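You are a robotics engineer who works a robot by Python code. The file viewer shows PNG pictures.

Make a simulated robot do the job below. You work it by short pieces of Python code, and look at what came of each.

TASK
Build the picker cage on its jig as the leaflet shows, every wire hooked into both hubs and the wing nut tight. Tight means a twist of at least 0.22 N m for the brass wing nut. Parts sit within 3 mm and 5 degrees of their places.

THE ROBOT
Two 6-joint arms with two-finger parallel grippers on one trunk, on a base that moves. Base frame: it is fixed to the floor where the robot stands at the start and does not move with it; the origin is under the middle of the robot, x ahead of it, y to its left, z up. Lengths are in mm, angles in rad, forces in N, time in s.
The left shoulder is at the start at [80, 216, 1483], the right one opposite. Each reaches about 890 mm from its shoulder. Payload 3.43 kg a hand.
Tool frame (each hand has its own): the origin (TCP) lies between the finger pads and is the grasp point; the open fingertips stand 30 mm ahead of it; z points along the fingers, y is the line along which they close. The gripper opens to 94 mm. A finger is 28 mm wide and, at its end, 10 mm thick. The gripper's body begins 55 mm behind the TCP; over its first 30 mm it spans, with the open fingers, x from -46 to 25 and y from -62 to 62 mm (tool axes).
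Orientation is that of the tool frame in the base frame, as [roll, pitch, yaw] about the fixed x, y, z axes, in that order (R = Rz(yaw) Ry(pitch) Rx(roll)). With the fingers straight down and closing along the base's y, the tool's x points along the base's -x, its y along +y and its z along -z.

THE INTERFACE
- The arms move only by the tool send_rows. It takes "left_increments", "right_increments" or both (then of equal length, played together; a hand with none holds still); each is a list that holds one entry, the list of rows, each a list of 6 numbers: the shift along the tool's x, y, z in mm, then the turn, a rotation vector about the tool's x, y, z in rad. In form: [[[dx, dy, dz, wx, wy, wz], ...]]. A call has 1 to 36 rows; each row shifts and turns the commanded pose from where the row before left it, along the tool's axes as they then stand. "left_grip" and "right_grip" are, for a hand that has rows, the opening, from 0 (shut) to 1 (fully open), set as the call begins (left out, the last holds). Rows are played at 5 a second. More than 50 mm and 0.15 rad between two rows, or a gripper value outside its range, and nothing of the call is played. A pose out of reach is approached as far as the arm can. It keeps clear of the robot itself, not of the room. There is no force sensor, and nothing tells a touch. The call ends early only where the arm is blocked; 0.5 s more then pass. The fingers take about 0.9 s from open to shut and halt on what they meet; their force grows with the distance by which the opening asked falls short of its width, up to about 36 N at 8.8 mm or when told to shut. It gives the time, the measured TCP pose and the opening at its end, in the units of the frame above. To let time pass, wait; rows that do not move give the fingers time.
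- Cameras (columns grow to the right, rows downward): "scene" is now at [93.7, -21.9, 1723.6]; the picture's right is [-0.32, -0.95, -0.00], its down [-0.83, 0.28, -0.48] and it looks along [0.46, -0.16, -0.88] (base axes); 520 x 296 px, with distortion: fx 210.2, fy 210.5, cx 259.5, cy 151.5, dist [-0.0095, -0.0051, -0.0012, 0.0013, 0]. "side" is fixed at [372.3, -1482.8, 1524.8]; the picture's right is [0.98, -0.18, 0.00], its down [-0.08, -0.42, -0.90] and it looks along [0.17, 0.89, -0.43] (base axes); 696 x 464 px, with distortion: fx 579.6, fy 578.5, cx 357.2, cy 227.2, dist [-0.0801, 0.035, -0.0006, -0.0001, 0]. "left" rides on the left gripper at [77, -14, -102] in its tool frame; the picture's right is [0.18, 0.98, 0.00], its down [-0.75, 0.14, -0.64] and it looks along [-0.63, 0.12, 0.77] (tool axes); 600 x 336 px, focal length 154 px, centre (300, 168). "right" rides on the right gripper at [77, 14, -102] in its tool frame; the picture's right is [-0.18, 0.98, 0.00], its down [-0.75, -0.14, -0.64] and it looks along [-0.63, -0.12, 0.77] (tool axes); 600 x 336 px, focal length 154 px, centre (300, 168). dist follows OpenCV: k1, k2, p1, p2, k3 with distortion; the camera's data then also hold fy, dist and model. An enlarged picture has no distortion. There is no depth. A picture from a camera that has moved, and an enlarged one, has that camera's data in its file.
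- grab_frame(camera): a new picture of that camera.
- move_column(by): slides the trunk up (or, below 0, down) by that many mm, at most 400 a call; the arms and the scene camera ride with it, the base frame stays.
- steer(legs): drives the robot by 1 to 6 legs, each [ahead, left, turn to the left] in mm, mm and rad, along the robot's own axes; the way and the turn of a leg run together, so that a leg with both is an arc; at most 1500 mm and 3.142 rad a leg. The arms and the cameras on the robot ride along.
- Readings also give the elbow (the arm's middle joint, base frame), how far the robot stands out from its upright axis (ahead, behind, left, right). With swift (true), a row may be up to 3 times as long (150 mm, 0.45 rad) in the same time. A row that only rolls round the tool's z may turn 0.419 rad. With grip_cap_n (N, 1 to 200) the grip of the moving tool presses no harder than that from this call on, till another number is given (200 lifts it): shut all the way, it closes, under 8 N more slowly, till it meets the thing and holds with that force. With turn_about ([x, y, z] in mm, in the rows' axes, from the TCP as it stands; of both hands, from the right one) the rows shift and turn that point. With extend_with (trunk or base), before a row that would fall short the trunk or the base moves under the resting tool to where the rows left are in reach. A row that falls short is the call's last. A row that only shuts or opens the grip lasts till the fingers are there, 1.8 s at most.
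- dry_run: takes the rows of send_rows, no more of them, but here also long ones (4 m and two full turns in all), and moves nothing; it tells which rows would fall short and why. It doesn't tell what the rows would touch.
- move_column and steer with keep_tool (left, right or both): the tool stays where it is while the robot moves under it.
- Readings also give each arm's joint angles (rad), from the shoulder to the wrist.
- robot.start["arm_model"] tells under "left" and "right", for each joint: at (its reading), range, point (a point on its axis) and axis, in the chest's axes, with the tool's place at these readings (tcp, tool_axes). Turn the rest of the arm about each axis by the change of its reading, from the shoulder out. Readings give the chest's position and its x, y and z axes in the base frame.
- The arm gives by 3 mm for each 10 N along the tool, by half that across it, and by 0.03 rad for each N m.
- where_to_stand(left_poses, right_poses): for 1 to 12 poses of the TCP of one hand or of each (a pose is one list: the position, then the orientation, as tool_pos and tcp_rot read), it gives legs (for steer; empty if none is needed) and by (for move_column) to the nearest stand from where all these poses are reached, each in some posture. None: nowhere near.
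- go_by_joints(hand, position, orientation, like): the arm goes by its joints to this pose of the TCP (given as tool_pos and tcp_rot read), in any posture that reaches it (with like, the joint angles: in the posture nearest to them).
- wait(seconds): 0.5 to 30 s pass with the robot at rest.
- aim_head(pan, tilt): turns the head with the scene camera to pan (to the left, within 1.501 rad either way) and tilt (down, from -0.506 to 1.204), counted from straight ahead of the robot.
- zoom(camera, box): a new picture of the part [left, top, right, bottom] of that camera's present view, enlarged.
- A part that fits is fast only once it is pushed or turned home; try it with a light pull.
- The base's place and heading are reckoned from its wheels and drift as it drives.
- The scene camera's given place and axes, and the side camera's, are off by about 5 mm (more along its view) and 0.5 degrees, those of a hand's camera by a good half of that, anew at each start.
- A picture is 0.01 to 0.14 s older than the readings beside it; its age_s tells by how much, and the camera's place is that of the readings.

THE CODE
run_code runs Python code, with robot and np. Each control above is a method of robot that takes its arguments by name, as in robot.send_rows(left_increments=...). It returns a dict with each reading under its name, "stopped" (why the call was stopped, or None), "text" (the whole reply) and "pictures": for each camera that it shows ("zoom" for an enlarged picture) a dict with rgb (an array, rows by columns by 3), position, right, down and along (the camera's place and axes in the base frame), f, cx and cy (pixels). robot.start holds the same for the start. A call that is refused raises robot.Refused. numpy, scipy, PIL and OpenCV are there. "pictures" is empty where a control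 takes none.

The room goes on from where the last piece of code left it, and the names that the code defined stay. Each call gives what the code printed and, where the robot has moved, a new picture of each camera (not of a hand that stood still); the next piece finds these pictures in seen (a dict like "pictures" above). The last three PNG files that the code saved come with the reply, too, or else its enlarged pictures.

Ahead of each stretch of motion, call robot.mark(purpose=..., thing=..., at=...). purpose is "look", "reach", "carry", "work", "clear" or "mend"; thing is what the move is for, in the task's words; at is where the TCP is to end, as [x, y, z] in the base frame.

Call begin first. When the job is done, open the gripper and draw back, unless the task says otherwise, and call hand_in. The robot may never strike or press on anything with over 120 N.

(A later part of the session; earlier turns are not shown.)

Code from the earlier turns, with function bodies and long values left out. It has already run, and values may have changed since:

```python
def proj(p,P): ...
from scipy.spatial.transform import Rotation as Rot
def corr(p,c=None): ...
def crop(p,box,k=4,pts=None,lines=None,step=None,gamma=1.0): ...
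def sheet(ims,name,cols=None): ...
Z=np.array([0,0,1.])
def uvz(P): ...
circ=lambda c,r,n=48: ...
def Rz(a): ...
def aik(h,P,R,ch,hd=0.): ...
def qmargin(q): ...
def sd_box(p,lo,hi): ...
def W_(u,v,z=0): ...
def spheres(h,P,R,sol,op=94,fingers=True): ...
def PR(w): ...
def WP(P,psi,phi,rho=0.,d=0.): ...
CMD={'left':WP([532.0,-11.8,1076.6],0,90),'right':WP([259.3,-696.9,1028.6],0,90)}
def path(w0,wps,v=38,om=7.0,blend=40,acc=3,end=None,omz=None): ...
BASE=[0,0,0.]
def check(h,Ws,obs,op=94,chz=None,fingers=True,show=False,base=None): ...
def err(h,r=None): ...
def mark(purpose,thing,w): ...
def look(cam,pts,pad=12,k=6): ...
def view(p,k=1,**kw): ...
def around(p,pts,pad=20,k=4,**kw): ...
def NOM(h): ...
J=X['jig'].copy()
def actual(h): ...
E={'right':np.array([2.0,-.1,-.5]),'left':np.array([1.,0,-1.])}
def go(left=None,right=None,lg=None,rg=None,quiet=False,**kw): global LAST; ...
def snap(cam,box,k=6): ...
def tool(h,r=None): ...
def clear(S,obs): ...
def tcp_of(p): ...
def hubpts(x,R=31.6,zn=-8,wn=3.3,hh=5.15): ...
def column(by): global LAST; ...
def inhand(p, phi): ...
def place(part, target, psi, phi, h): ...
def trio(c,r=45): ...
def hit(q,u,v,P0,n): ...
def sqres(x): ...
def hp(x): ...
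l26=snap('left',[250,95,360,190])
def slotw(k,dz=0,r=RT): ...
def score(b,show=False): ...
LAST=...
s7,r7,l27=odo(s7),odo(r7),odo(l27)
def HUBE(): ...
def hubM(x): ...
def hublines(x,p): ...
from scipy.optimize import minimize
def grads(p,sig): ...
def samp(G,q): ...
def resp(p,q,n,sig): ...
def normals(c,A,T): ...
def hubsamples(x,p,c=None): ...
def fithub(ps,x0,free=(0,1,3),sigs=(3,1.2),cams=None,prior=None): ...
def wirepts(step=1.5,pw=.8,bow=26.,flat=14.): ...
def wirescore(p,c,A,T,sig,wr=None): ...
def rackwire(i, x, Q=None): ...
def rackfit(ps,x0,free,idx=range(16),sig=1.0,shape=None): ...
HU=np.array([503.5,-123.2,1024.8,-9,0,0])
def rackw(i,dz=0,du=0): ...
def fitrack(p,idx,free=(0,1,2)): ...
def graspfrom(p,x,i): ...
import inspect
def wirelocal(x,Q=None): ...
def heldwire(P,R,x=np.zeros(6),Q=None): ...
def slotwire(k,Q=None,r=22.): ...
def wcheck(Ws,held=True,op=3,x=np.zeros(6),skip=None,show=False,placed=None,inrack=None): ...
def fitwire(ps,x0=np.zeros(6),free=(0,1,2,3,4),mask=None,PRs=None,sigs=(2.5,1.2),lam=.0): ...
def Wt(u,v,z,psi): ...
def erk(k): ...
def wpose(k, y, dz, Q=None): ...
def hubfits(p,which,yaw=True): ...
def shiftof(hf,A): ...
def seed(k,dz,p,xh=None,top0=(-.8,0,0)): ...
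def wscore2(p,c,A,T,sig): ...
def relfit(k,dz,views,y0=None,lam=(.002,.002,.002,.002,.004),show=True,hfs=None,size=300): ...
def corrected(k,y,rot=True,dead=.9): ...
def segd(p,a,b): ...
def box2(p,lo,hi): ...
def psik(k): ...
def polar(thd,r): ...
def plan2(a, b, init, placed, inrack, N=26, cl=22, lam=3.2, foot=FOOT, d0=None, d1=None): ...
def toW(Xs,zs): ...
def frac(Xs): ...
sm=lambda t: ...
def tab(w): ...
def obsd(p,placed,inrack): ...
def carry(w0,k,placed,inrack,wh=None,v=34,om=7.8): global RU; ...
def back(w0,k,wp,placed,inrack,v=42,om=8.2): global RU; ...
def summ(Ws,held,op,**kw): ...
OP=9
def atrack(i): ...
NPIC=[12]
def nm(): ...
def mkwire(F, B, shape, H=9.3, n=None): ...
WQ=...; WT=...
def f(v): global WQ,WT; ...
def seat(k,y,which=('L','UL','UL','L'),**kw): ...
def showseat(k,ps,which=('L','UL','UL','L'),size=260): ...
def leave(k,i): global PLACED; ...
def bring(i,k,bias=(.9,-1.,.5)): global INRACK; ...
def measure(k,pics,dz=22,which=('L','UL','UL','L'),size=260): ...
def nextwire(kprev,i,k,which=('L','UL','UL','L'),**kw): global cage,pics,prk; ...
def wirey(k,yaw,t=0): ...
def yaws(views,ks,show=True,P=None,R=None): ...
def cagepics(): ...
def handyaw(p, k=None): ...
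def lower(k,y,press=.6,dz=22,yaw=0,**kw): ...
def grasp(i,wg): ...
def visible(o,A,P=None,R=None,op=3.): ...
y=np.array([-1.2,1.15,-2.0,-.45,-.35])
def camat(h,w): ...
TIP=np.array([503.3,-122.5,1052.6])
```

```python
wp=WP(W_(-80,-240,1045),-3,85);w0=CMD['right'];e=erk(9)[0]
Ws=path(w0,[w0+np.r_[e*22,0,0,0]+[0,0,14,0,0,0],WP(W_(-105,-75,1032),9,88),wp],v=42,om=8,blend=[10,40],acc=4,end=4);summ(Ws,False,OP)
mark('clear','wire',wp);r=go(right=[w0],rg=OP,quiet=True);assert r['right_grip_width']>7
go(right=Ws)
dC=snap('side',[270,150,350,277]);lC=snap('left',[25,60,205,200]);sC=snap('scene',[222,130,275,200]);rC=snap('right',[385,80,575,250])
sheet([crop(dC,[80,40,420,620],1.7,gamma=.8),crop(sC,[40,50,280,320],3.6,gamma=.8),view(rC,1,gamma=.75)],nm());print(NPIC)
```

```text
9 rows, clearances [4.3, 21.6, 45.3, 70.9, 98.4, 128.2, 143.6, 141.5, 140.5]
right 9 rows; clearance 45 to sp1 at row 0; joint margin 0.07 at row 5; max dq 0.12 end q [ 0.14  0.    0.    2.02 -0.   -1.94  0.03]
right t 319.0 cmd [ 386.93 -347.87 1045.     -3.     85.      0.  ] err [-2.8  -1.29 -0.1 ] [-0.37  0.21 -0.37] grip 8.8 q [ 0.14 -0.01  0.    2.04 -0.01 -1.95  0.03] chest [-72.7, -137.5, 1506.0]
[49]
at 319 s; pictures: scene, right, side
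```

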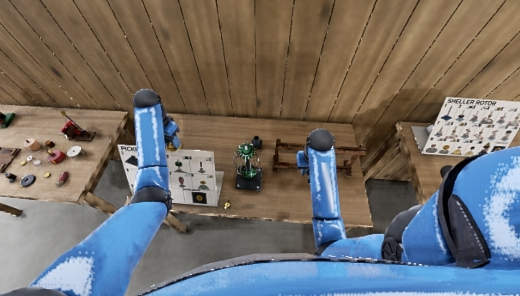

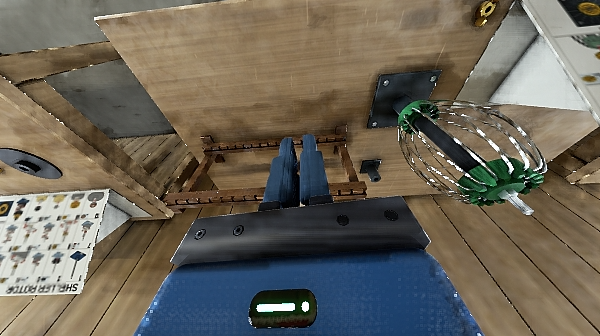

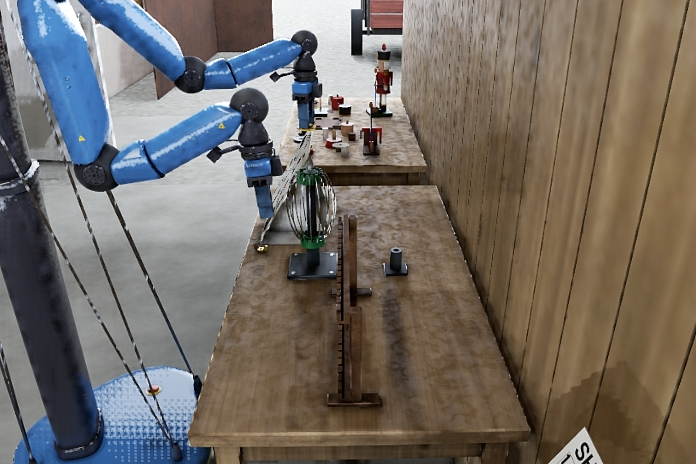

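```python
VW=[(p,corr(p),hubfits(p,'UL')) for p in (dC,lC,sC,rC)]
for p,c,hf in VW: print(p['cam'],{n:(v[1][:2].round(1).tolist(),float(round(v[0][3],1)),float(round(v[2],2))) for n,v in hf.items()})
def cagefit(VW,shape0=(15.26,39.83,-.4),Y0=None):
    global WQ,WT
    MS={}
    for k in range(16):
        A,T=wirey(k,0)
        for j,(p,c,hf) in enumerate(VW):
            m=visible(c['position'],A);q=proj(c,A);m&=(q>4).all(1)&(q[:,0]<p['rgb'].shape[1]-5)&(q[:,1]<p['rgb'].shape[0]-5)&(WQ[:,0]>17);MS[k,j]=m
    def sc(k,a,t=0,sig=1.2):
        A,T=wirey(k,a,t);return np.array([wscore2(p,c,(A+shiftof(hf,A))[MS[k,j]],T[MS[k,j]],sig).sum()/100 if MS[k,j].any() else 0 for j,(p,c,hf) in enumerate(VW)])
    g=np.arange(-8,8.1,.25);sh=np.array(shape0)
    for it in range(2):
        Y=np.array([g[np.argmax([sc(k,a).sum() for a in g])] for k in range(16)])
        def f(s_):
            global WQ,WT
            WQ,WT=mkwire(*s_);return -sum(sc(k,Y[k]).sum() for k in range(16))
        so=minimize(f,sh,method='Nelder-Mead',options=dict(initial_simplex=np.vstack([sh,sh+np.diag([.5,.5,.3])]),maxfev=70));sh=so.x;f(sh);print(sh.round(2),round(so.fun,2))
    for k in range(16):
        S=np.array([sc(k,a) for a in g]);Y[k]=g[np.argmax(S.sum(1))];print(k,Y[k],'by view',g[S.argmax(0)],S.max(0).round(2))
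    return Y,sh
Y,sh=cagefit(VW)
L=[[wirey(k,Y[k])[0]+shiftof(hf,wirey(k,0)[0]) for k in range(16)] for p,c,hf in VW]
sheet([crop(dC,[80,40,420,620],1.7,gamma=.8),crop(sC,[40,50,280,320],3.6,gamma=.8),crop(rC,[60,60,1000,900],1,gamma=.75)],'c1.png')
sheet([crop(dC,[80,40,420,620],1.7,gamma=.8,lines=L[0]),crop(sC,[40,50,280,320],3.6,gamma=.8,lines=L[2]),crop(rC,[60,60,1000,900],1,gamma=.75,lines=L[3])],'c2.png')
```

```text
side {'U': ([-0.7, 0.7], -8.5, 0.37), 'L': ([-0.2, 0.0], -9.0, 0.32)}
left {'U': ([1.4, -3.3], -8.5, 0.27), 'L': ([1.0, -2.2], -8.9, 0.24)}
scene {'U': ([0.9, 0.6], -8.3, 0.29), 'L': ([1.5, -0.3], -9.5, 0.28)}
right {'U': ([2.5, 3.5], -8.0, 0.24), 'L': ([1.6, 0.7], -8.9, 0.28)}
[16.81 40.25  0.04] -10.65
[16.76 40.45  0.01] -10.96
0 1.0 by view [ 6.75  0.75  5.5  -0.25] [0.27 0.17 0.   0.13]
1 0.75 by view [ 1.5  -6.25  2.    0.75] [0.2  0.11 0.   0.16]
2 -1.25 by view [-0.5  -3.   -1.75 -8.  ] [0.28 0.19 0.09 0.  ]
3 -0.5 by view [ 0.   -0.5  -1.25 -8.  ] [0.14 0.21 0.14 0.  ]
4 -0.75 by view [-8.   -0.75 -0.25  0.  ] [0.   0.32 0.16 0.17]
5 0.75 by view [ 0.5   1.   -1.5   0.75] [0.18 0.35 0.18 0.12]
6 1.0 by view [ 0.75  1.   -1.    2.75] [0.27 0.26 0.25 0.18]
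7 0.0 by view [-0.75  0.75 -0.25 -5.  ] [0.26 0.15 0.29 0.19]
8 3.5 by view [-5.5   8.    3.75  3.5 ] [0.23 0.14 0.3  0.13]
9 1.0 by view [2.25 3.25 0.5  0.75] [0.2  0.13 0.25 0.16]
10 1.0 by view [1.5  1.   0.25 1.  ] [0.28 0.15 0.28 0.4 ]
11 1.0 by view [0.5 0.  1.5 1.5] [0.32 0.15 0.14 0.24]
12 0.5 by view [0.5  0.5  1.25 4.5 ] [0.44 0.1  0.13 0.15]
13 -0.25 by view [-0.25 -8.    2.    7.75] [0.31 0.   0.12 0.13]
14 0.75 by view [0.75 0.5  1.25 1.5 ] [0.22 0.14 0.15 0.14]
15 -0.25 by view [ 0.25 -0.5  -2.5   0.  ] [0.22 0.22 0.1  0.14]
at 319 s; pictures: none, as the robot has not moved
```

View /workdir/runs/start0/c1.png

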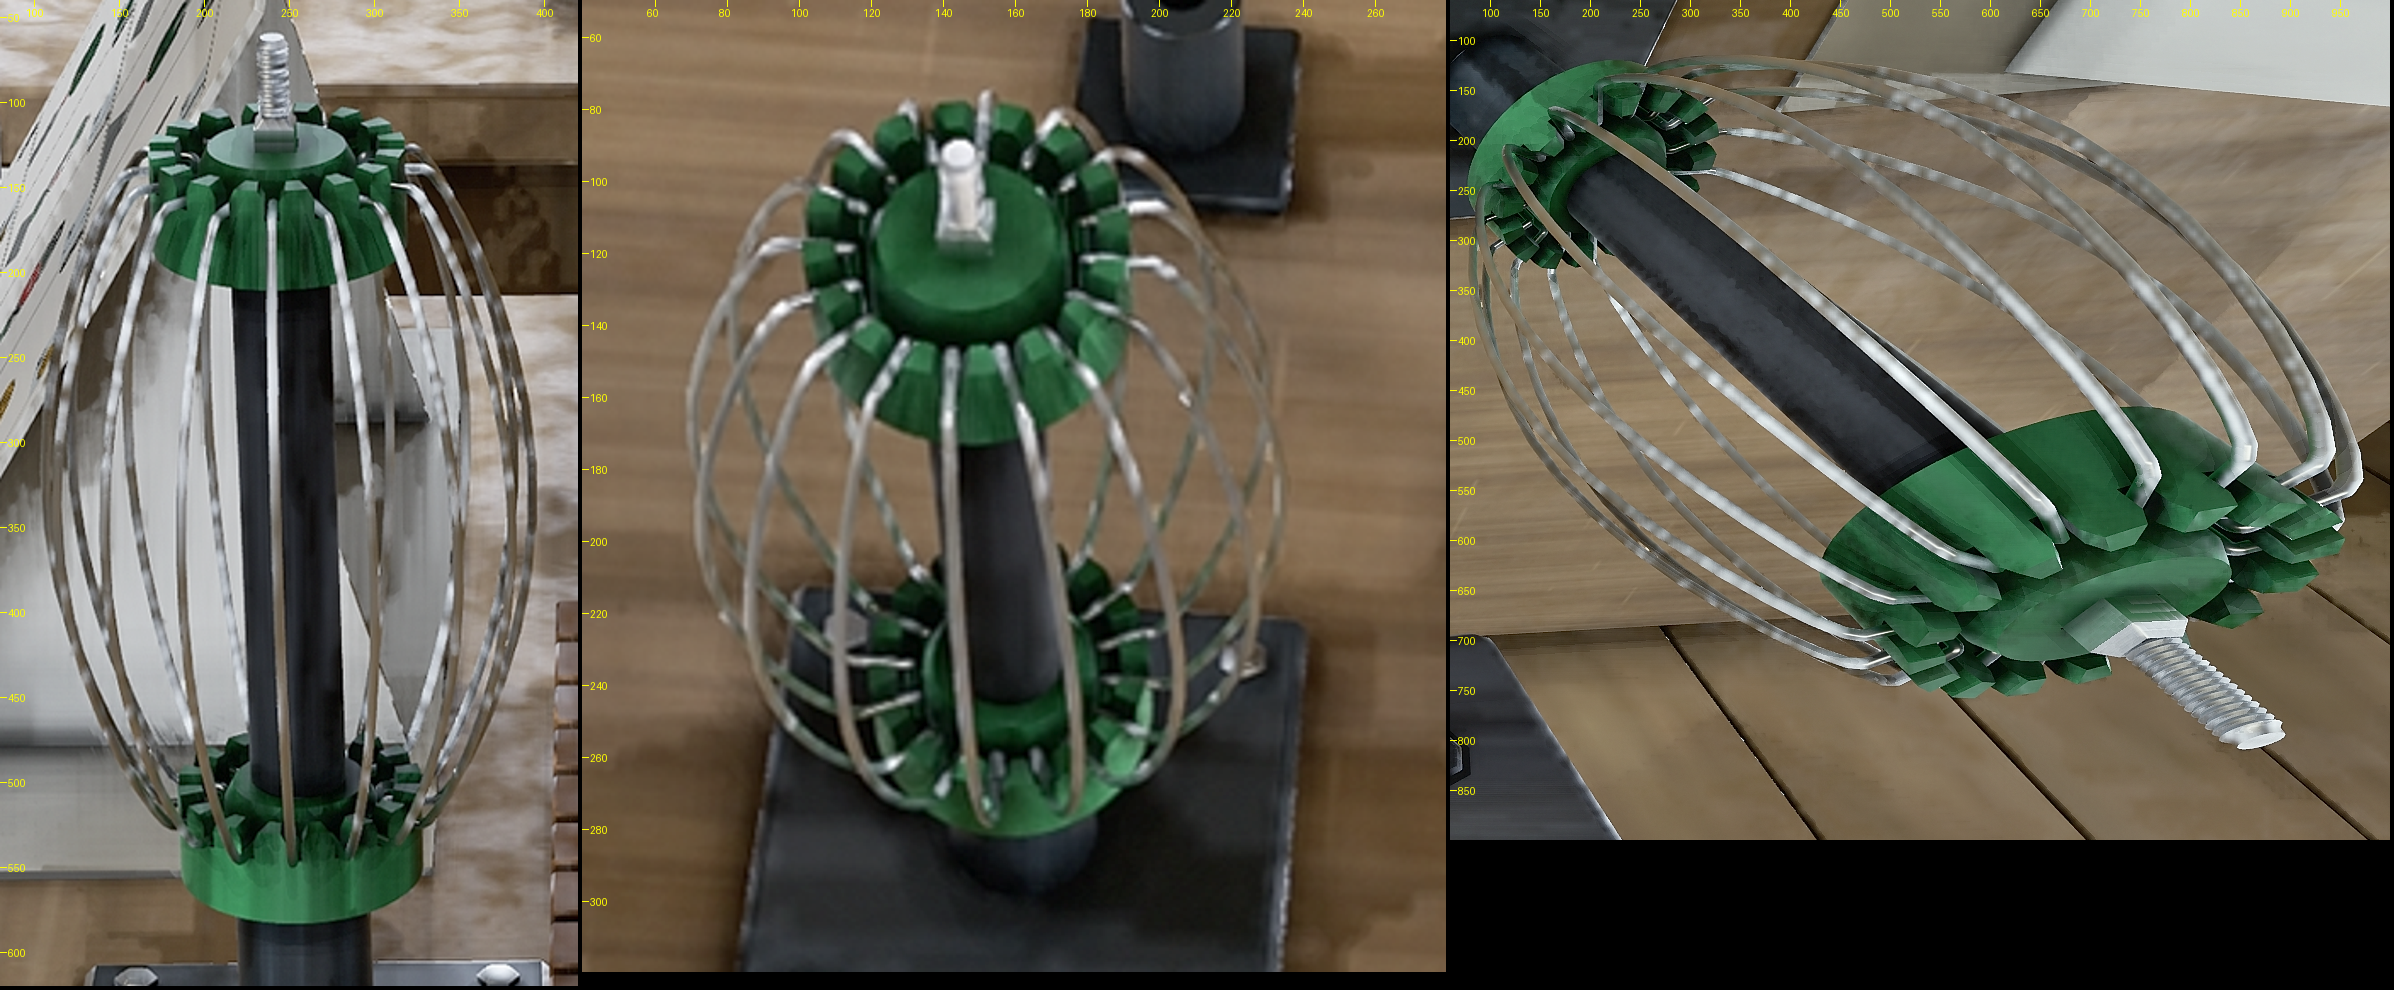

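```python
l40=snap('left',[250,95,360,190]);r_=robot.grab_frame(camera='left')
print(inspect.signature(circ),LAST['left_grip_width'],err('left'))
dL=look('side',[CMD['left'][:3]+[0,0,-30]],pad=20);rL=look('scene',[CMD['left'][:3]+[0,0,-30]],pad=16)
P,R=tcp_of(l40)
def capl(c,ax=Z):
    return [circ(c,28.75),circ(c+[0,0,5],28.75),circ(c+[0,0,11],18),circ(c+[0,0,11],7.5)]
cc=P+[0,0,-35.5]
sheet([view(l26,1,gamma=.8),view(l40,1,gamma=.8,lines=capl(cc)),view(dL,2.4,lines=capl(CMD['left'][:3]+[0,0,-35.5]))],nm());print(NPIC)
```

```text
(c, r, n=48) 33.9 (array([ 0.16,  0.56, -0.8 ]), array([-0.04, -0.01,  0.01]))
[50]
at 319 s; pictures: none, as the robot has not moved
```

View /workdir/runs/start0/a50.png

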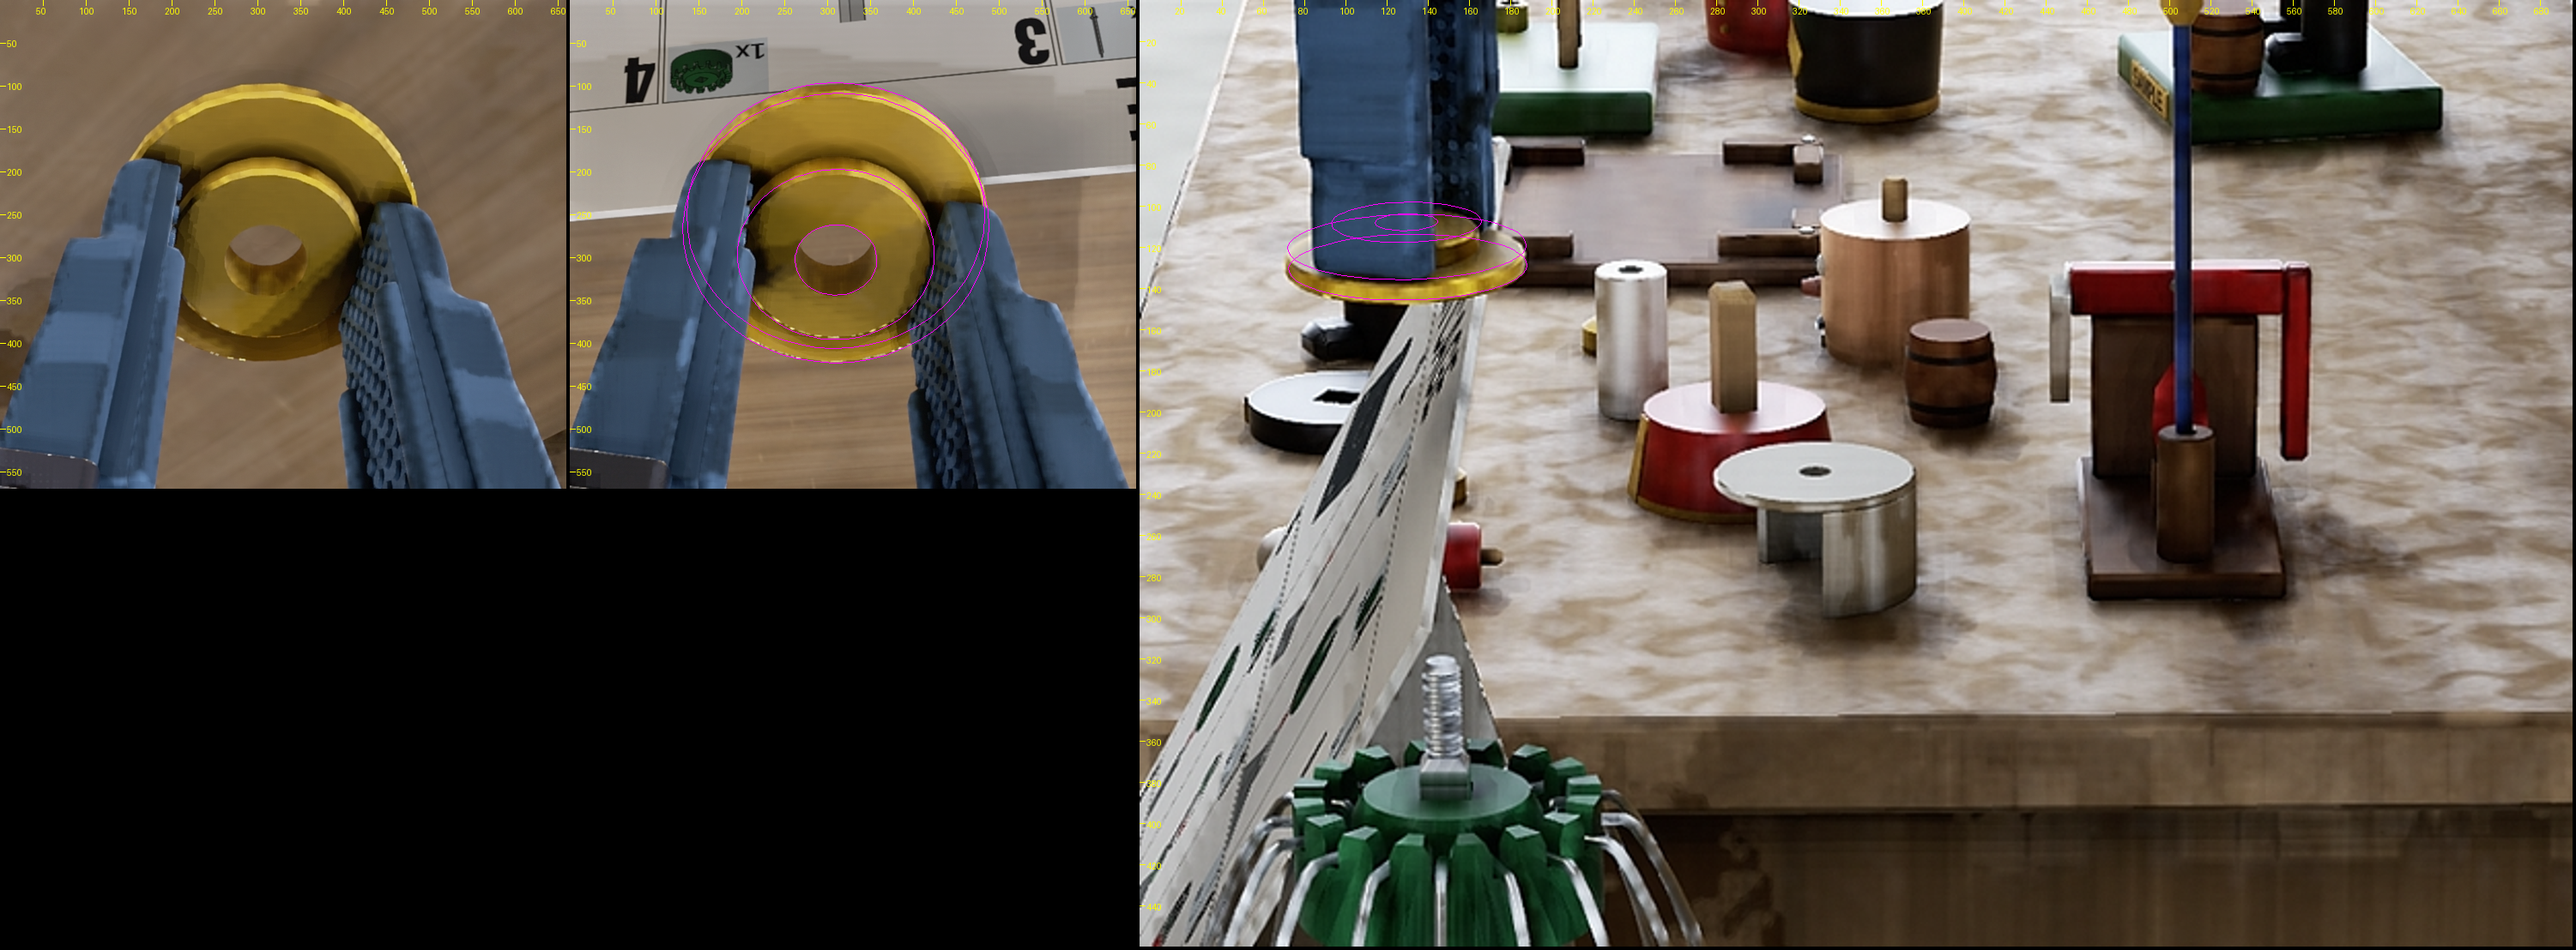

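```python
E['left']=np.array([.2,1,-1.2])
wh=WP([503.2,-123.8,1098],-22,90.1)
Ws=path(CMD['left'],[WP([512,20,1108],-23.5,90.1),WP([503.5,-110,1104],-22,90.1),wh],v=38,blend=60,acc=3,end=4)
print([np.round(w[:3]).tolist() for w in Ws]);check('left',Ws,['sp1'],op=34)
mark('carry','cap',WP([503.2,-123.8,1061],-22,90));go(left=Ws)
def toppics(): return snap('left',[262,85,345,170]),snap('side',[285,140,340,190]),snap('right',[470,150,590,250]),snap('scene',[228,132,268,165])
tp=toppics();sheet([view(tp[0],1.3,gamma=.8),crop(tp[1],[120,40,480,330],2,gamma=.8),view(tp[2],1,gamma=.8)],nm());print(NPIC,actual('left'))
```

```text
[[524.0, 153.0, 1091.0], [522.0, 131.0, 1094.0], [519.0, 97.0, 1098.0], [516.0, 63.0, 1102.0], [513.0, 29.0, 1105.0], [511.0, -5.0, 1106.0], [508.0, -39.0, 1106.0], [506.0, -73.0, 1105.0], [504.0, -99.0, 1103.0], [503.0, -116.0, 1101.0], [503.0, -124.0, 1098.0]]
left 11 rows; clearance 18 to sp1 at row 9; joint margin 0.04 at row 4; max dq 0.07 end q [-0.5   0.66  0.    1.21  0.   -1.88  0.  ]
left t 322.3 cmd [ 503.2 -123.8 1098.   -22.    90.1    0. ] err [ 1.39  2.58 -0.9 ] [-0.2   0.22 -0.07] grip 33.9 q [-0.5   0.66  0.    1.21  0.   -1.88 -0.  ] chest [-72.8, -137.6, 1506.0]
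[51] (array([ 1.39,  2.58, -0.9 , -0.2 ,  0.22, -0.07]), array([ 2.52,  2.54, -1.79, -0.17,  0.07, -0.  ]))
at 322 s; pictures: scene, left, side
```

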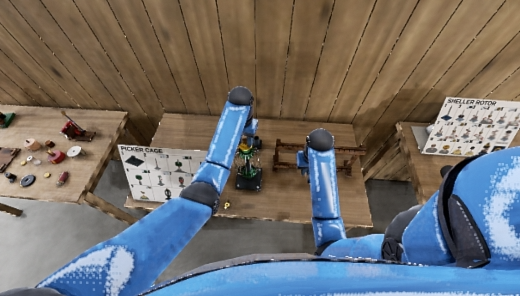

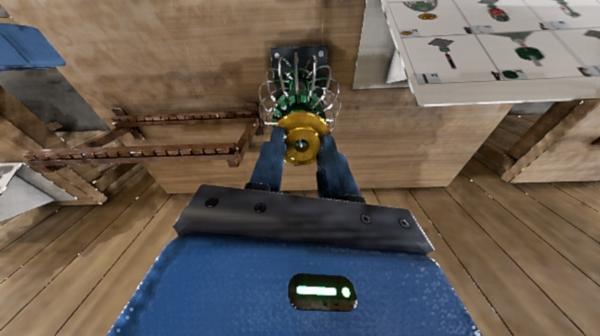

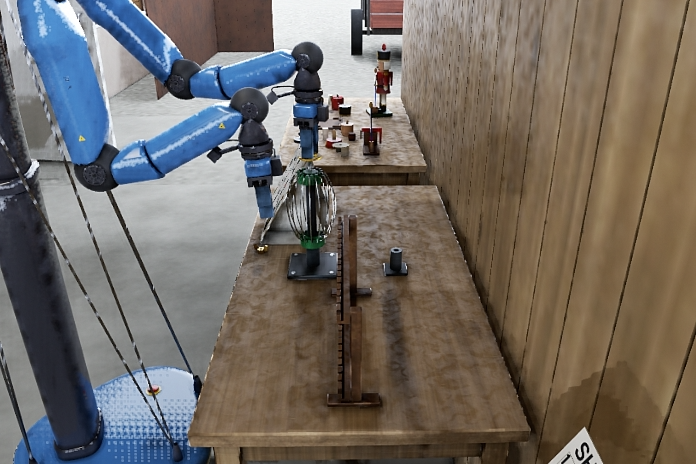

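```python
def circs(c,r,z,n=60):
    a=np.linspace(0,2*np.pi,n,endpoint=False);return c+np.c_[r*np.cos(a),r*np.sin(a),z+0*a],np.c_[-np.sin(a),np.cos(a),0*a],np.c_[np.cos(a),np.sin(a),0*a]
def capsamples(c,o):
    A,T,N=circs(c,28.75,0);v=o-A;m=(N*v).sum(1)>0;A2,T2,_=circs(c,28.3,5);A3,T3,_=circs(c,7.5,11,24);A4,T4,_=circs(c,17.6,11,40)
    return np.vstack([A[m],A2,A3,A4]),np.vstack([T[m],T2,T3,T4])
def capfit(ps,c0,wsh):
    V_=[];P,R=PR(CMD['left'])
    for p in ps:
        hf=hubfits(p,'U')['U'];c=corr(p);A,T=capsamples(c0,c['position']);t=np.linspace(.5,120,100);d=c['position']-A;d/=np.linalg.norm(d,axis=1)[:,None];L=((A[:,None]+d[:,None]*t[:,None]).reshape(-1,3)-P)@R;L[:,1]=abs(L[:,1])
        m=~((sd_box(L,[-14,17,-60],[14,28,30])<.5)|(sd_box(L,[-14,17,-60],[14,34,5])<.5)).reshape(len(A),-1).any(1);V_.append((p,c,hf,A[m],T[m]));print(p['cam'],hf[1].round(1),hf[0][3].round(1),round(hf[2],2),m.sum())
    def f(d,sig,idx):
        s_=0
        for j in idx:
            p,c,hf,A,T=V_[j];q,n=normals(c,A+d+hf[1],T);s_+=np.sqrt(resp(p,q,n,sig)+1e-4).mean()
        return -s_
    best=None
    for d0 in ([0,0,0],[1.5,0,0],[-1.5,0,0],[0,1.5,0],[0,-1.5,0]):
        d=np.array(d0,float)
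        for sig in (2.5,1.2): so=minimize(f,d,args=(sig,range(len(ps))),method='Nelder-Mead',options=dict(initial_simplex=np.vstack([d,d+np.eye(3)*.6])));d=so.x
        if best is None or so.fun<best[0]: best=(so.fun,d)
    d=best[1];print('cap bottom centre against hub axis',(c0+d-[J[0],J[1],HU[2]]).round(2))
    ims=[]
    for p,c,hf,A,T in V_:
        cc=c0+d+hf[1];ax=np.array([J[0],J[1],0])+hf[1];Ls=capl(cc)+[circ(ax+[0,0,1052.6],3.6),circ(ax+[0,0,1024.8],32)];q=proj(c,np.vstack(Ls));ce=(q.min(0)+q.max(0))/2;hw=np.ptp(q,axis=0).max()/2+8
        ims.append(crop(p,[ce[0]-hw,ce[1]-hw,ce[0]+hw,ce[1]+hw],280/hw,lines=Ls,gamma=.8,step=50))
    sheet(ims,nm());print(NPIC);return c0+d-[J[0],J[1],HU[2]]
dc=capfit(tp,np.array([J[0],J[1]+.5,1061.3]),None)
```

```text
left [ 1.2 -0.5  0. ] -8.3 0.21 110
side [-0.7  0.7  0. ] -8.4 0.4 81
right [2.2 1.1 0. ] -8.2 0.25 80
scene [1.2 0.1 0. ] -9.2 0.28 101
cap bottom centre against hub axis [ 1.14  2.27 35.79]
[52]
at 322 s; pictures: none, as the robot has not moved
```

View /workdir/runs/start0/a52.png

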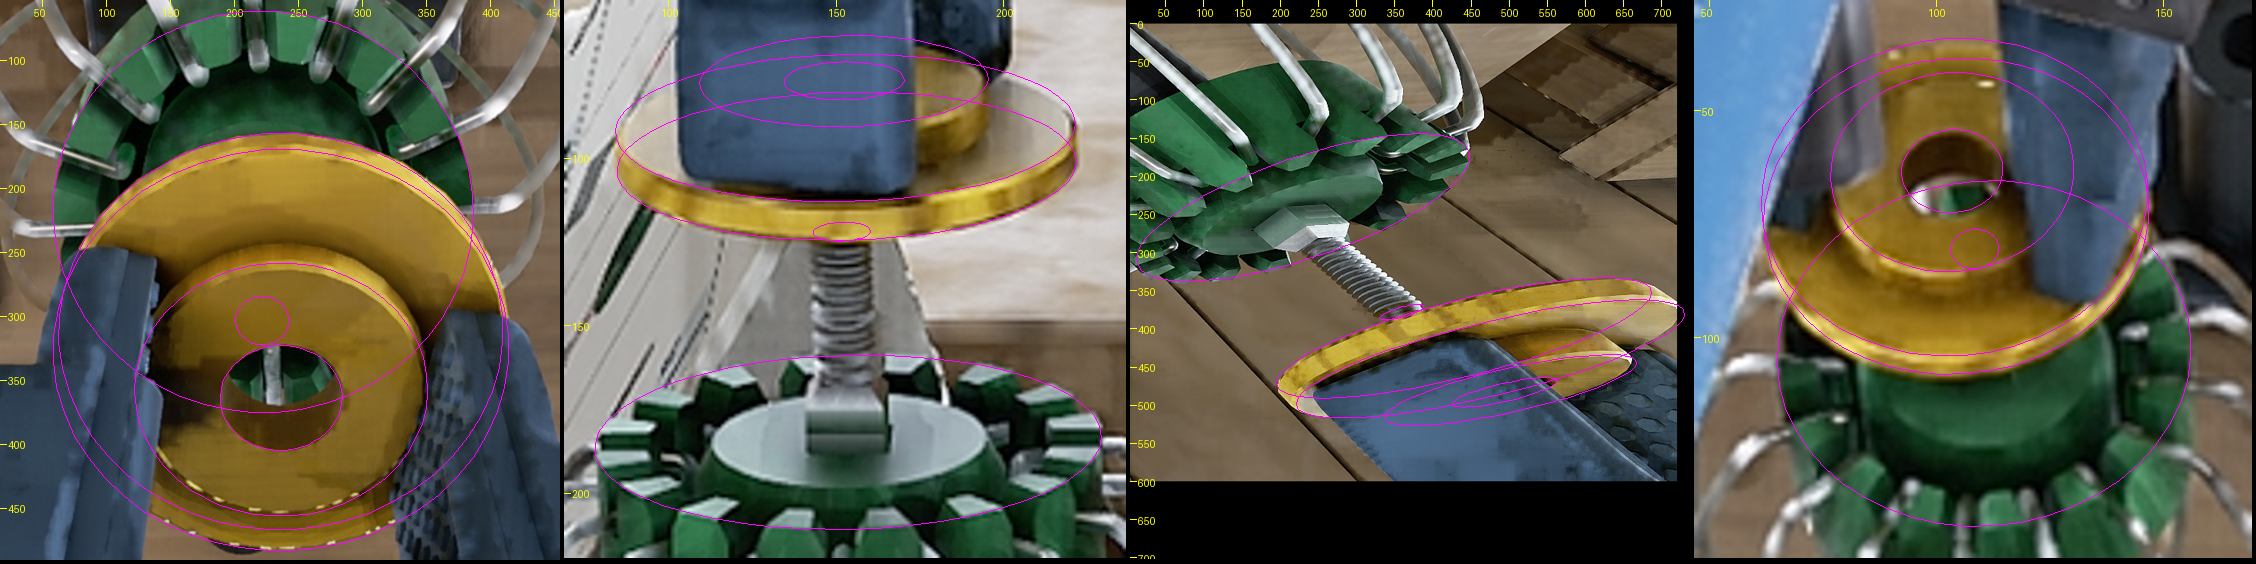

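```python
w0=CMD['left'].copy();d=np.array([-1.0,-2.2]);Ws=[]
for f_,z in ((.6,1.5),(1,4),(1,9),(1,15),(1,21),(1,26),(1,30),(1,33),(1,35.3),(1,36.8)):
    w=w0.copy();w[:2]+=d*f_;w[2]-=z;Ws.append(w)
mark('carry','cap',Ws[-1]);go(left=Ws)
tp=toppics();dc=capfit(tp,np.array([J[0],J[1],1025.]),None);print(actual('left'))
```

```text
left t 324.5 cmd [ 502.2 -126.  1061.2  -22.    90.1    0. ] err [2.17 1.88 0.7 ] [-0.24  0.11 -0.07] grip 33.9 q [-0.5   0.65  0.    1.13  0.   -1.78  0.  ] chest [-72.8, -137.5, 1506.0]
left [0.2 0.7 0. ] -8.5 0.18 111
side [-0.5  1.2  0. ] -8.4 0.31 72
right [2.5 1.4 0. ] -8.1 0.21 68
scene [1.1 0.2 0. ] -10.3 0.25 96
cap bottom centre against hub axis [0.01 0.09 0.59]
[53]
(array([ 2.17,  1.88,  0.7 , -0.24,  0.11, -0.07]), array([ 1.01,  3.85,  0.61, -0.17,  0.08, -0.01]))
at 324 s; pictures: scene, left, side
```

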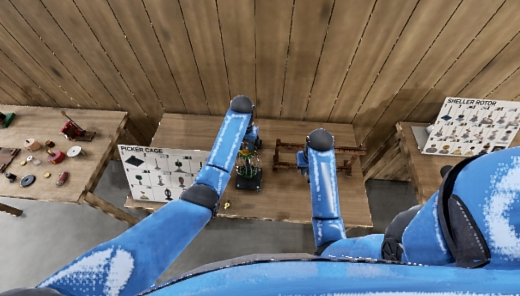

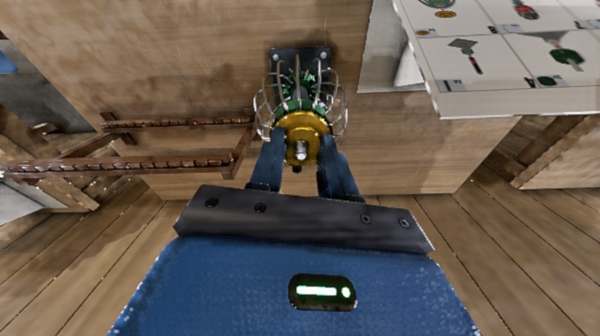

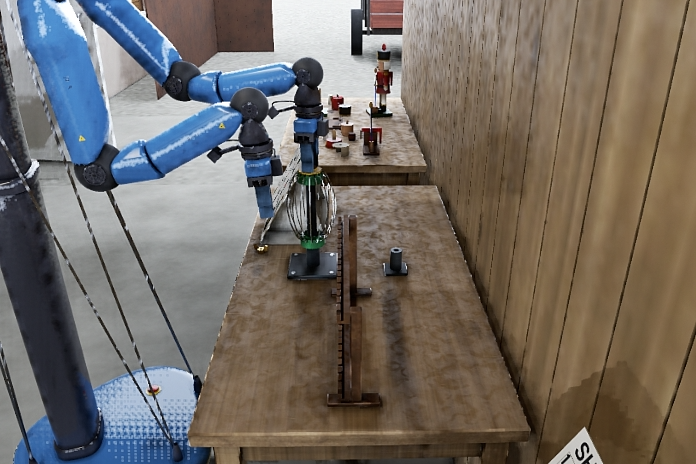

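View /workdir/runs/start0/a53.png

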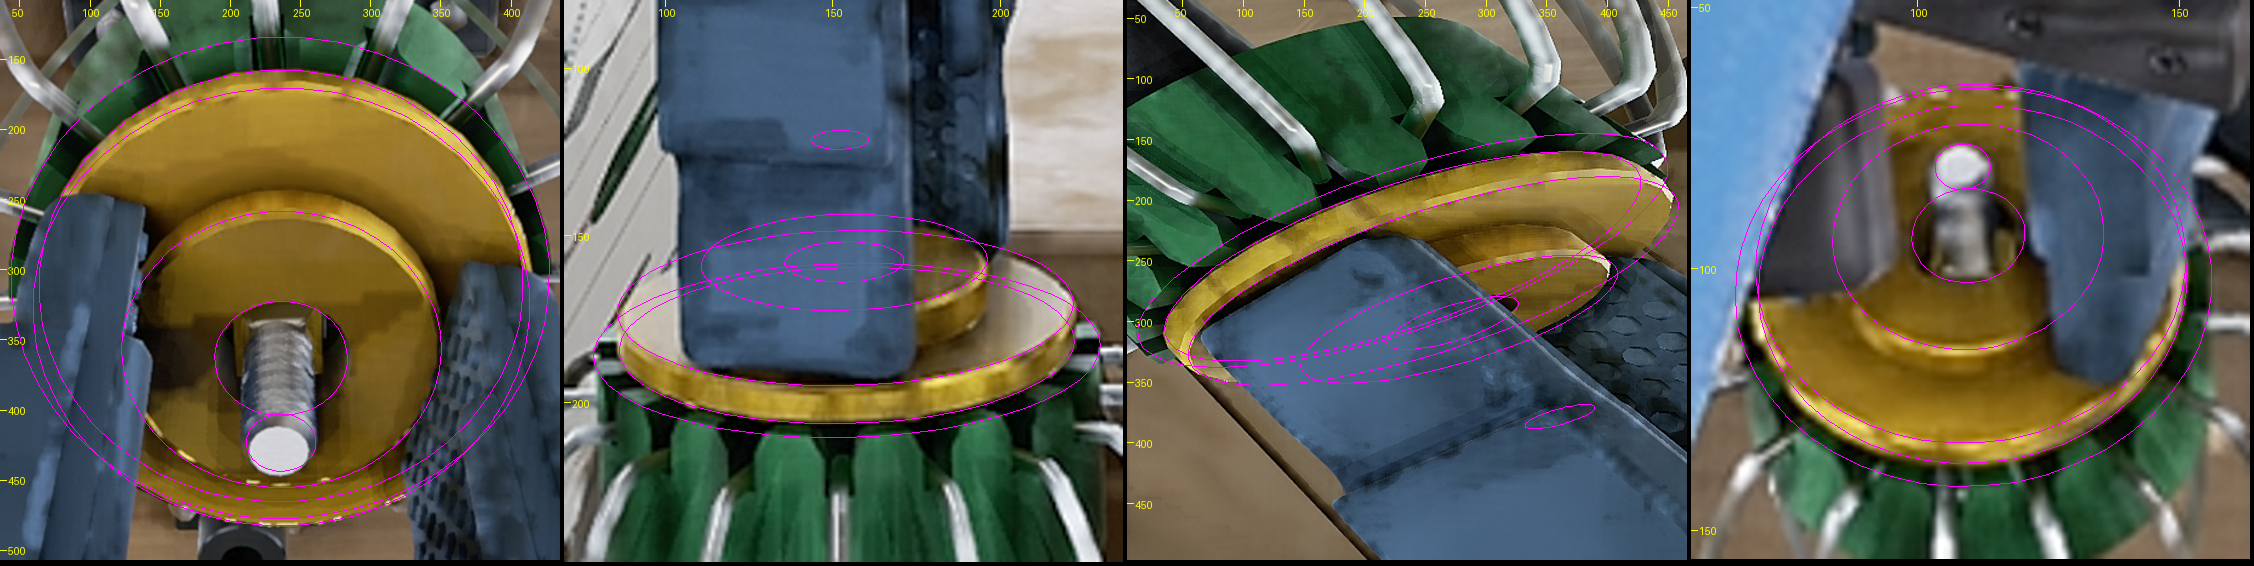

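```python
NUT=np.array([367.7,-10.5,750.])
nr=look('right',[NUT+[0,0,10]],pad=18);ns=look('scene',[NUT+[0,0,10]],pad=9);nd=look('side',[NUT+[0,0,10]],pad=14)
sheet([around(p,[NUT+[0,0,10]],pad,k,gamma=.8) for p,pad,k in ((nr,105,2.6),(ns,50,5),(nd,60,4.5),(l28o if 0 else l27,110,2.5))],nm());print(NPIC)
```

```text
[54]
at 324 s; pictures: none, as the robot has not moved
```

View /workdir/runs/start0/a54.png

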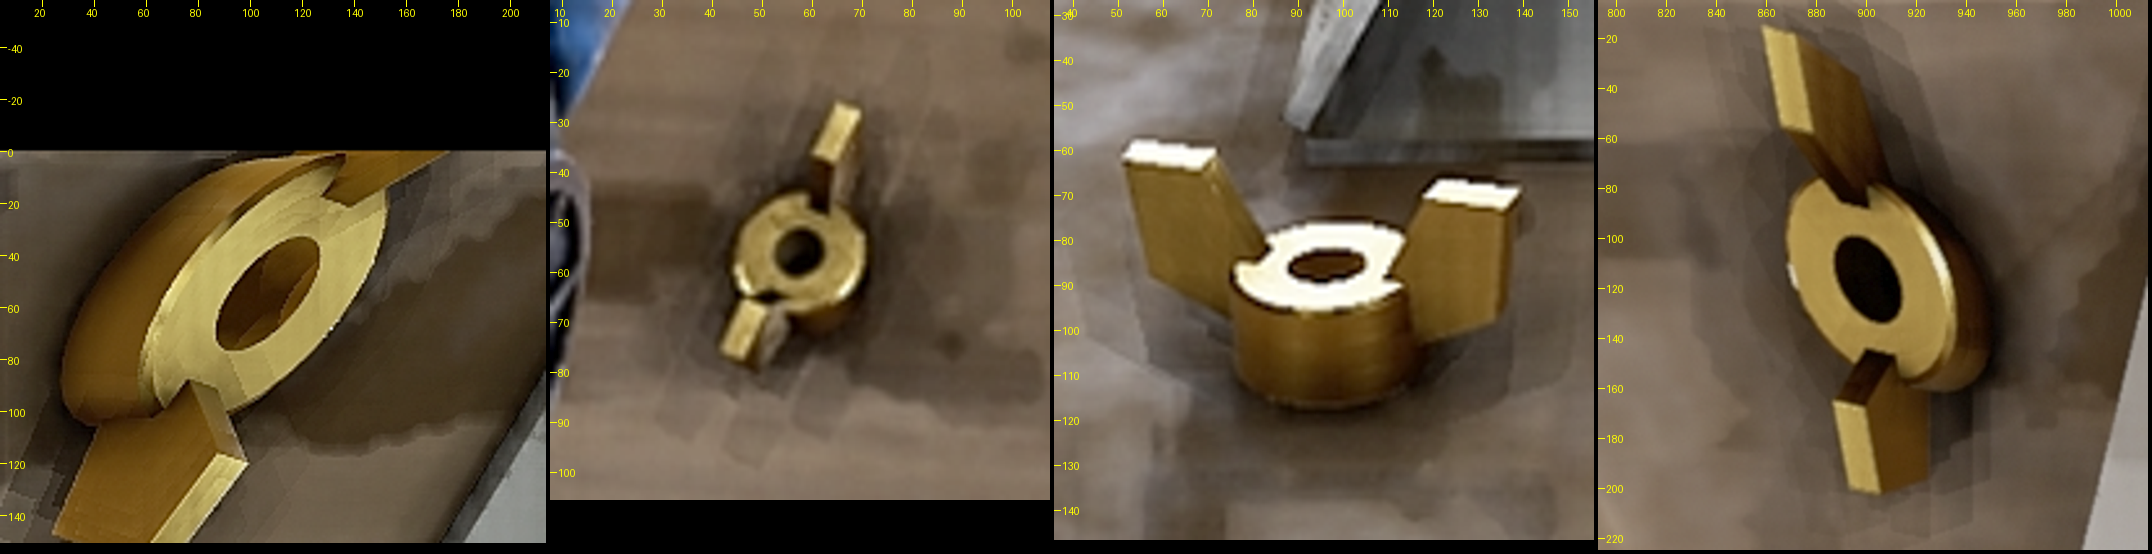

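```python
ND=np.array([9.7,9.2,11.3,4.1,21.,23.,12.5,19.6,9.5,2.0])  # r bottom, r top, height, hole, tip r, tip z, inner top r, low r, low z, half thickness
def nutedges(x,nd=None):
    rb,rt,h,rh,r1,z1,r2,r3,z3,t=ND if nd is None else nd;M=Rz(np.radians(x[3]))
    if len(x)>4: M=Rot.from_rotvec(np.radians([x[4],x[5],0])).as_matrix()@M
    Ed=[]
    for s in (1,-1):
        poly=np.array([[7,h],[r2,z1],[r1,z1],[r3,z3],[rb,3.5]])
        for yy in (t,-t):
            Pp=np.c_[poly[:,0]*s,np.full(5,yy),poly[:,1]]
            for i in range(4): Ed.append((Pp[i],Pp[i+1],np.array([0,np.sign(yy),0]) if i!=1 else Z))
        for i in (1,2): Ed.append((np.array([poly[i,0]*s,t,poly[i,1]]),np.array([poly[i,0]*s,-t,poly[i,1]]),Z))
    a=np.linspace(0,2*np.pi,25)
    for r,z,up in ((rb,0,0),(rt,h,1),(rh,h,1)):
        for i in range(24): Ed.append((np.array([r*np.cos(a[i]),r*np.sin(a[i]),z]),np.array([r*np.cos(a[i+1]),r*np.sin(a[i+1]),z]),Z if up else np.array([np.cos(a[i]+.13),np.sin(a[i]+.13),0])))
    A=np.array([e[0] for e in Ed])@M.T+x[:3];B=np.array([e[1] for e in Ed])@M.T+x[:3];N=np.array([e[2] for e in Ed])@M.T;return A,B,N
def nutlines(x,p,nd=None):
    A,B,N=nutedges(x,nd);m=((corr(p)['position']-A)*N).sum(1)>0;return [np.array([a,b]) for a,b in zip(A[m],B[m])]
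def nutsamp(x,o,nd=None,ref=None):
    A,B,N=nutedges(x,nd)
    if ref is None:
        m=np.where(((o-A)*N).sum(1)>0)[0];n=np.maximum(1,np.round(np.linalg.norm(B-A,axis=1)[m]/1.6)).astype(int);ref=(np.repeat(m,n),np.concatenate([(np.arange(q)+.5)/q for q in n])[:,None])
    i,t=ref;T=(B-A)[i];return A[i]+T*t,T/np.linalg.norm(T,axis=1)[:,None],ref
def nutscore(p,c,x,ref,sig,nd=None,m=None):
    A,T,_=nutsamp(x,None,nd,ref)
    if m is not None: A,T=A[m],T[m]
    q,n=normals(c,A,T);return np.sqrt(resp(p,q,n,sig)+1e-4).mean()
ps=[ns,nd,l27];cs=[corr(p) for p in ps];x0=np.r_[NUT,-25.];refs=[nutsamp(x0,c['position'])[2] for c in cs];xs=[]
for p,c,rf in zip(ps,cs,refs):
    x=x0.copy()
    for sig in (3,1.3):
        so=minimize(lambda d:-nutscore(p,c,x+[d[0],d[1],0,d[2]],rf,sig),np.zeros(3),method='Nelder-Mead',options=dict(initial_simplex=np.vstack([np.zeros(3),np.eye(3)*1.2])));x=x+[so.x[0],so.x[1],0,so.x[2]]
    xs.append(x);print(p['cam'],x.round(1),round(-so.fun,2))
v=np.r_[ND,np.array(xs)[:,:2].ravel(),np.mean([x[3] for x in xs])]
f=lambda v:-sum(nutscore(p,c,np.r_[v[10+2*j:12+2*j],750,v[16]],rf,1.2,v[:10]) for j,(p,c,rf) in enumerate(zip(ps,cs,refs)))
so=minimize(f,v,method='Nelder-Mead',options=dict(initial_simplex=np.vstack([v,v+np.eye(17)*.4]),maxfev=1800,adaptive=True));v=so.x;ND=v[:10];print(v.round(2),so.fun)
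sheet([around(p,[NUT+[0,0,10]],pad,k,gamma=.8,lines=nutlines(np.r_[v[10+2*j:12+2*j],750,v[16]],p)) for j,(p,pad,k) in enumerate(((ns,36,5),(nd,55,3.4),(l27,105,1.8)))],nm());print(NPIC)
for psi in (-45,-35,-25,-15,-5,65,135,145,155,165,175):
    w=WP([367.7,-10.5,782],psi,90);s=aik('left',*PR(w),[BASE[0],BASE[1],1506],BASE[2])
    if s is None: print(psi,None);continue
    G=spheres('left',*PR(w),s,32,False);print(psi,clear(G,['cage']),s[0].round(2))
```

```text
scene [367.6 -10.2 750.  -24.1] 0.35
side [367.5 -11.6 750.  -20.2] 0.4
left [368.2 -10.9 750.  -25. ] 0.28
[  8.17   9.91  11.83   4.13  21.9   22.87  12.97  20.     9.22   1.97
 367.3  -10.   367.53 -12.5  367.95 -10.67 -24.99] -1.1266662131197014
[55]
-45 (np.float64(5.1178122907393835), 'leaf') [-0.37  0.29  0.    0.79  0.   -1.08 -0.54]
-35 (np.float64(4.633539772520127), 'leaf') [-0.37  0.29  0.    0.79  0.   -1.08 -0.36]
-25 (np.float64(8.214522727720983), 'leaf') [-0.37  0.29  0.    0.79 -0.   -1.08 -0.19]
-15 (np.float64(14.145855388455939), 'leaf') [-0.37  0.29  0.    0.79  0.   -1.08 -0.01]
-5 (np.float64(21.0433670288989), 'leaf') [-0.37  0.29  0.    0.79 -0.   -1.08  0.16]
65 (np.float64(31.579097306760552), 'leaf') [-0.37  0.29  0.    0.79  0.   -1.08  1.38]
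135 (np.float64(3.838574645008407), 'cage') [-0.37  0.29  0.    0.79  0.   -1.08  2.61]
145 (np.float64(4.633539772520127), 'leaf') [-0.37  0.29  0.    0.79  0.   -1.08  2.78]
155 (np.float64(8.21452272772094), 'leaf') [-0.37  0.29  0.    0.79  0.   -1.08  2.96]
165 (np.float64(14.145855388455896), 'leaf') [-0.37  0.29  0.    0.79 -0.   -1.08  3.13]
175 (np.float64(8.085417895495212), 'leaf') [-0.37  0.29  0.    0.79  0.   -1.08 -2.98]
at 324 s; pictures: a55.png
```

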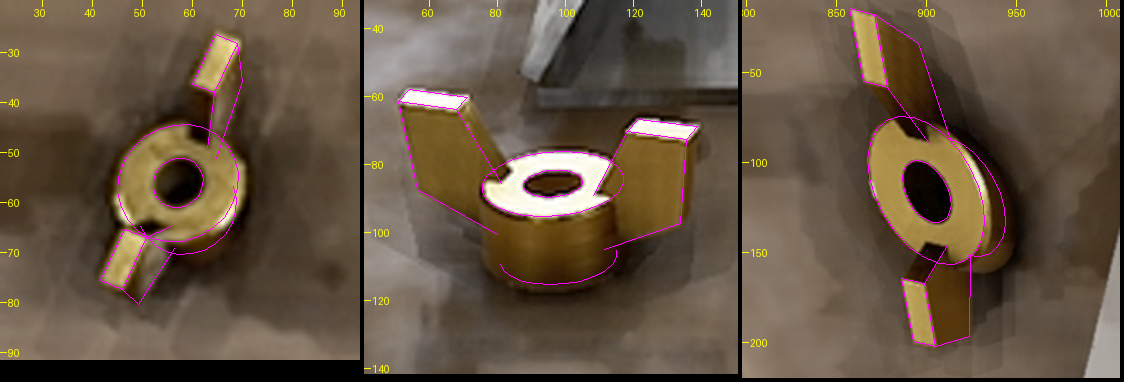

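```python
ND=np.array([10,9.7,11.9,4.13,21.9,22.9,13,20,9.2,2.]);NX=np.array([367.7,-10.4,750,-25.])
w0=CMD['left'].copy();wp=WP([367.2,-12.3,832],-11,90)
Ws=path(w0,[w0+[0,0,42,0,0,0],WP([385,-45,1075],-16,90),WP([360,-22,940],-11,90),wp],v=42,blend=[16,70,60],acc=4,end=4)
print([np.round(w[:3]).tolist() for w in Ws]);check('left',Ws[3:],['cage','sp1'],op=46)
mark('clear','cap',Ws[2]);r=go(left=[w0],lg=46,quiet=True);assert r['left_grip_width']>43
mark('reach','wing nut',WP([367.2,-12.3,784],-11,90));go(left=Ws)
ln=snap('left',[255,75,345,165]);dn=look('side',[NUT+[0,0,30]],pad=28);tp=toppics()
sheet([view(ln,1.2,gamma=.8,lines=nutlines(NX,ln)),around(dn,[NUT+[0,0,40]],110,3,gamma=.8),crop(tp[1],[60,90,250,280],3.4,gamma=.8)],nm());print(NPIC,actual('left'))
```

```text
[[502.0, -126.0, 1072.0], [502.0, -126.0, 1092.0], [480.0, -111.0, 1098.0], [447.0, -88.0, 1090.0], [415.0, -65.0, 1078.0], [389.0, -47.0, 1052.0], [374.0, -35.0, 1015.0], [367.0, -28.0, 975.0], [363.0, -22.0, 935.0], [363.0, -18.0, 894.0], [365.0, -15.0, 863.0], [367.0, -13.0, 842.0], [367.0, -12.0, 832.0]]
left 10 rows; clearance 19 to leaf at row 9; joint margin -0.01 at row 1; max dq 0.14 end q [-0.37  0.19  0.    1.11 -0.   -1.3   0.06]
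left t 328.3 cmd [367.2 -12.3 832.  -11.   90.    0. ] err [ 0.6   2.02 -0.1 ] [-0.03  0.01 -0.19] grip 45.8 q [-0.37  0.19  0.    1.11  0.   -1.31  0.06] chest [-73.0, -137.5, 1506.0]
[56] (array([ 0.6 ,  2.02, -0.1 , -0.03,  0.01, -0.19]), array([ 1.56,  2.91, -1.01, -0.14,  0.15,  0.  ]))
at 328 s; pictures: scene, left, side
```

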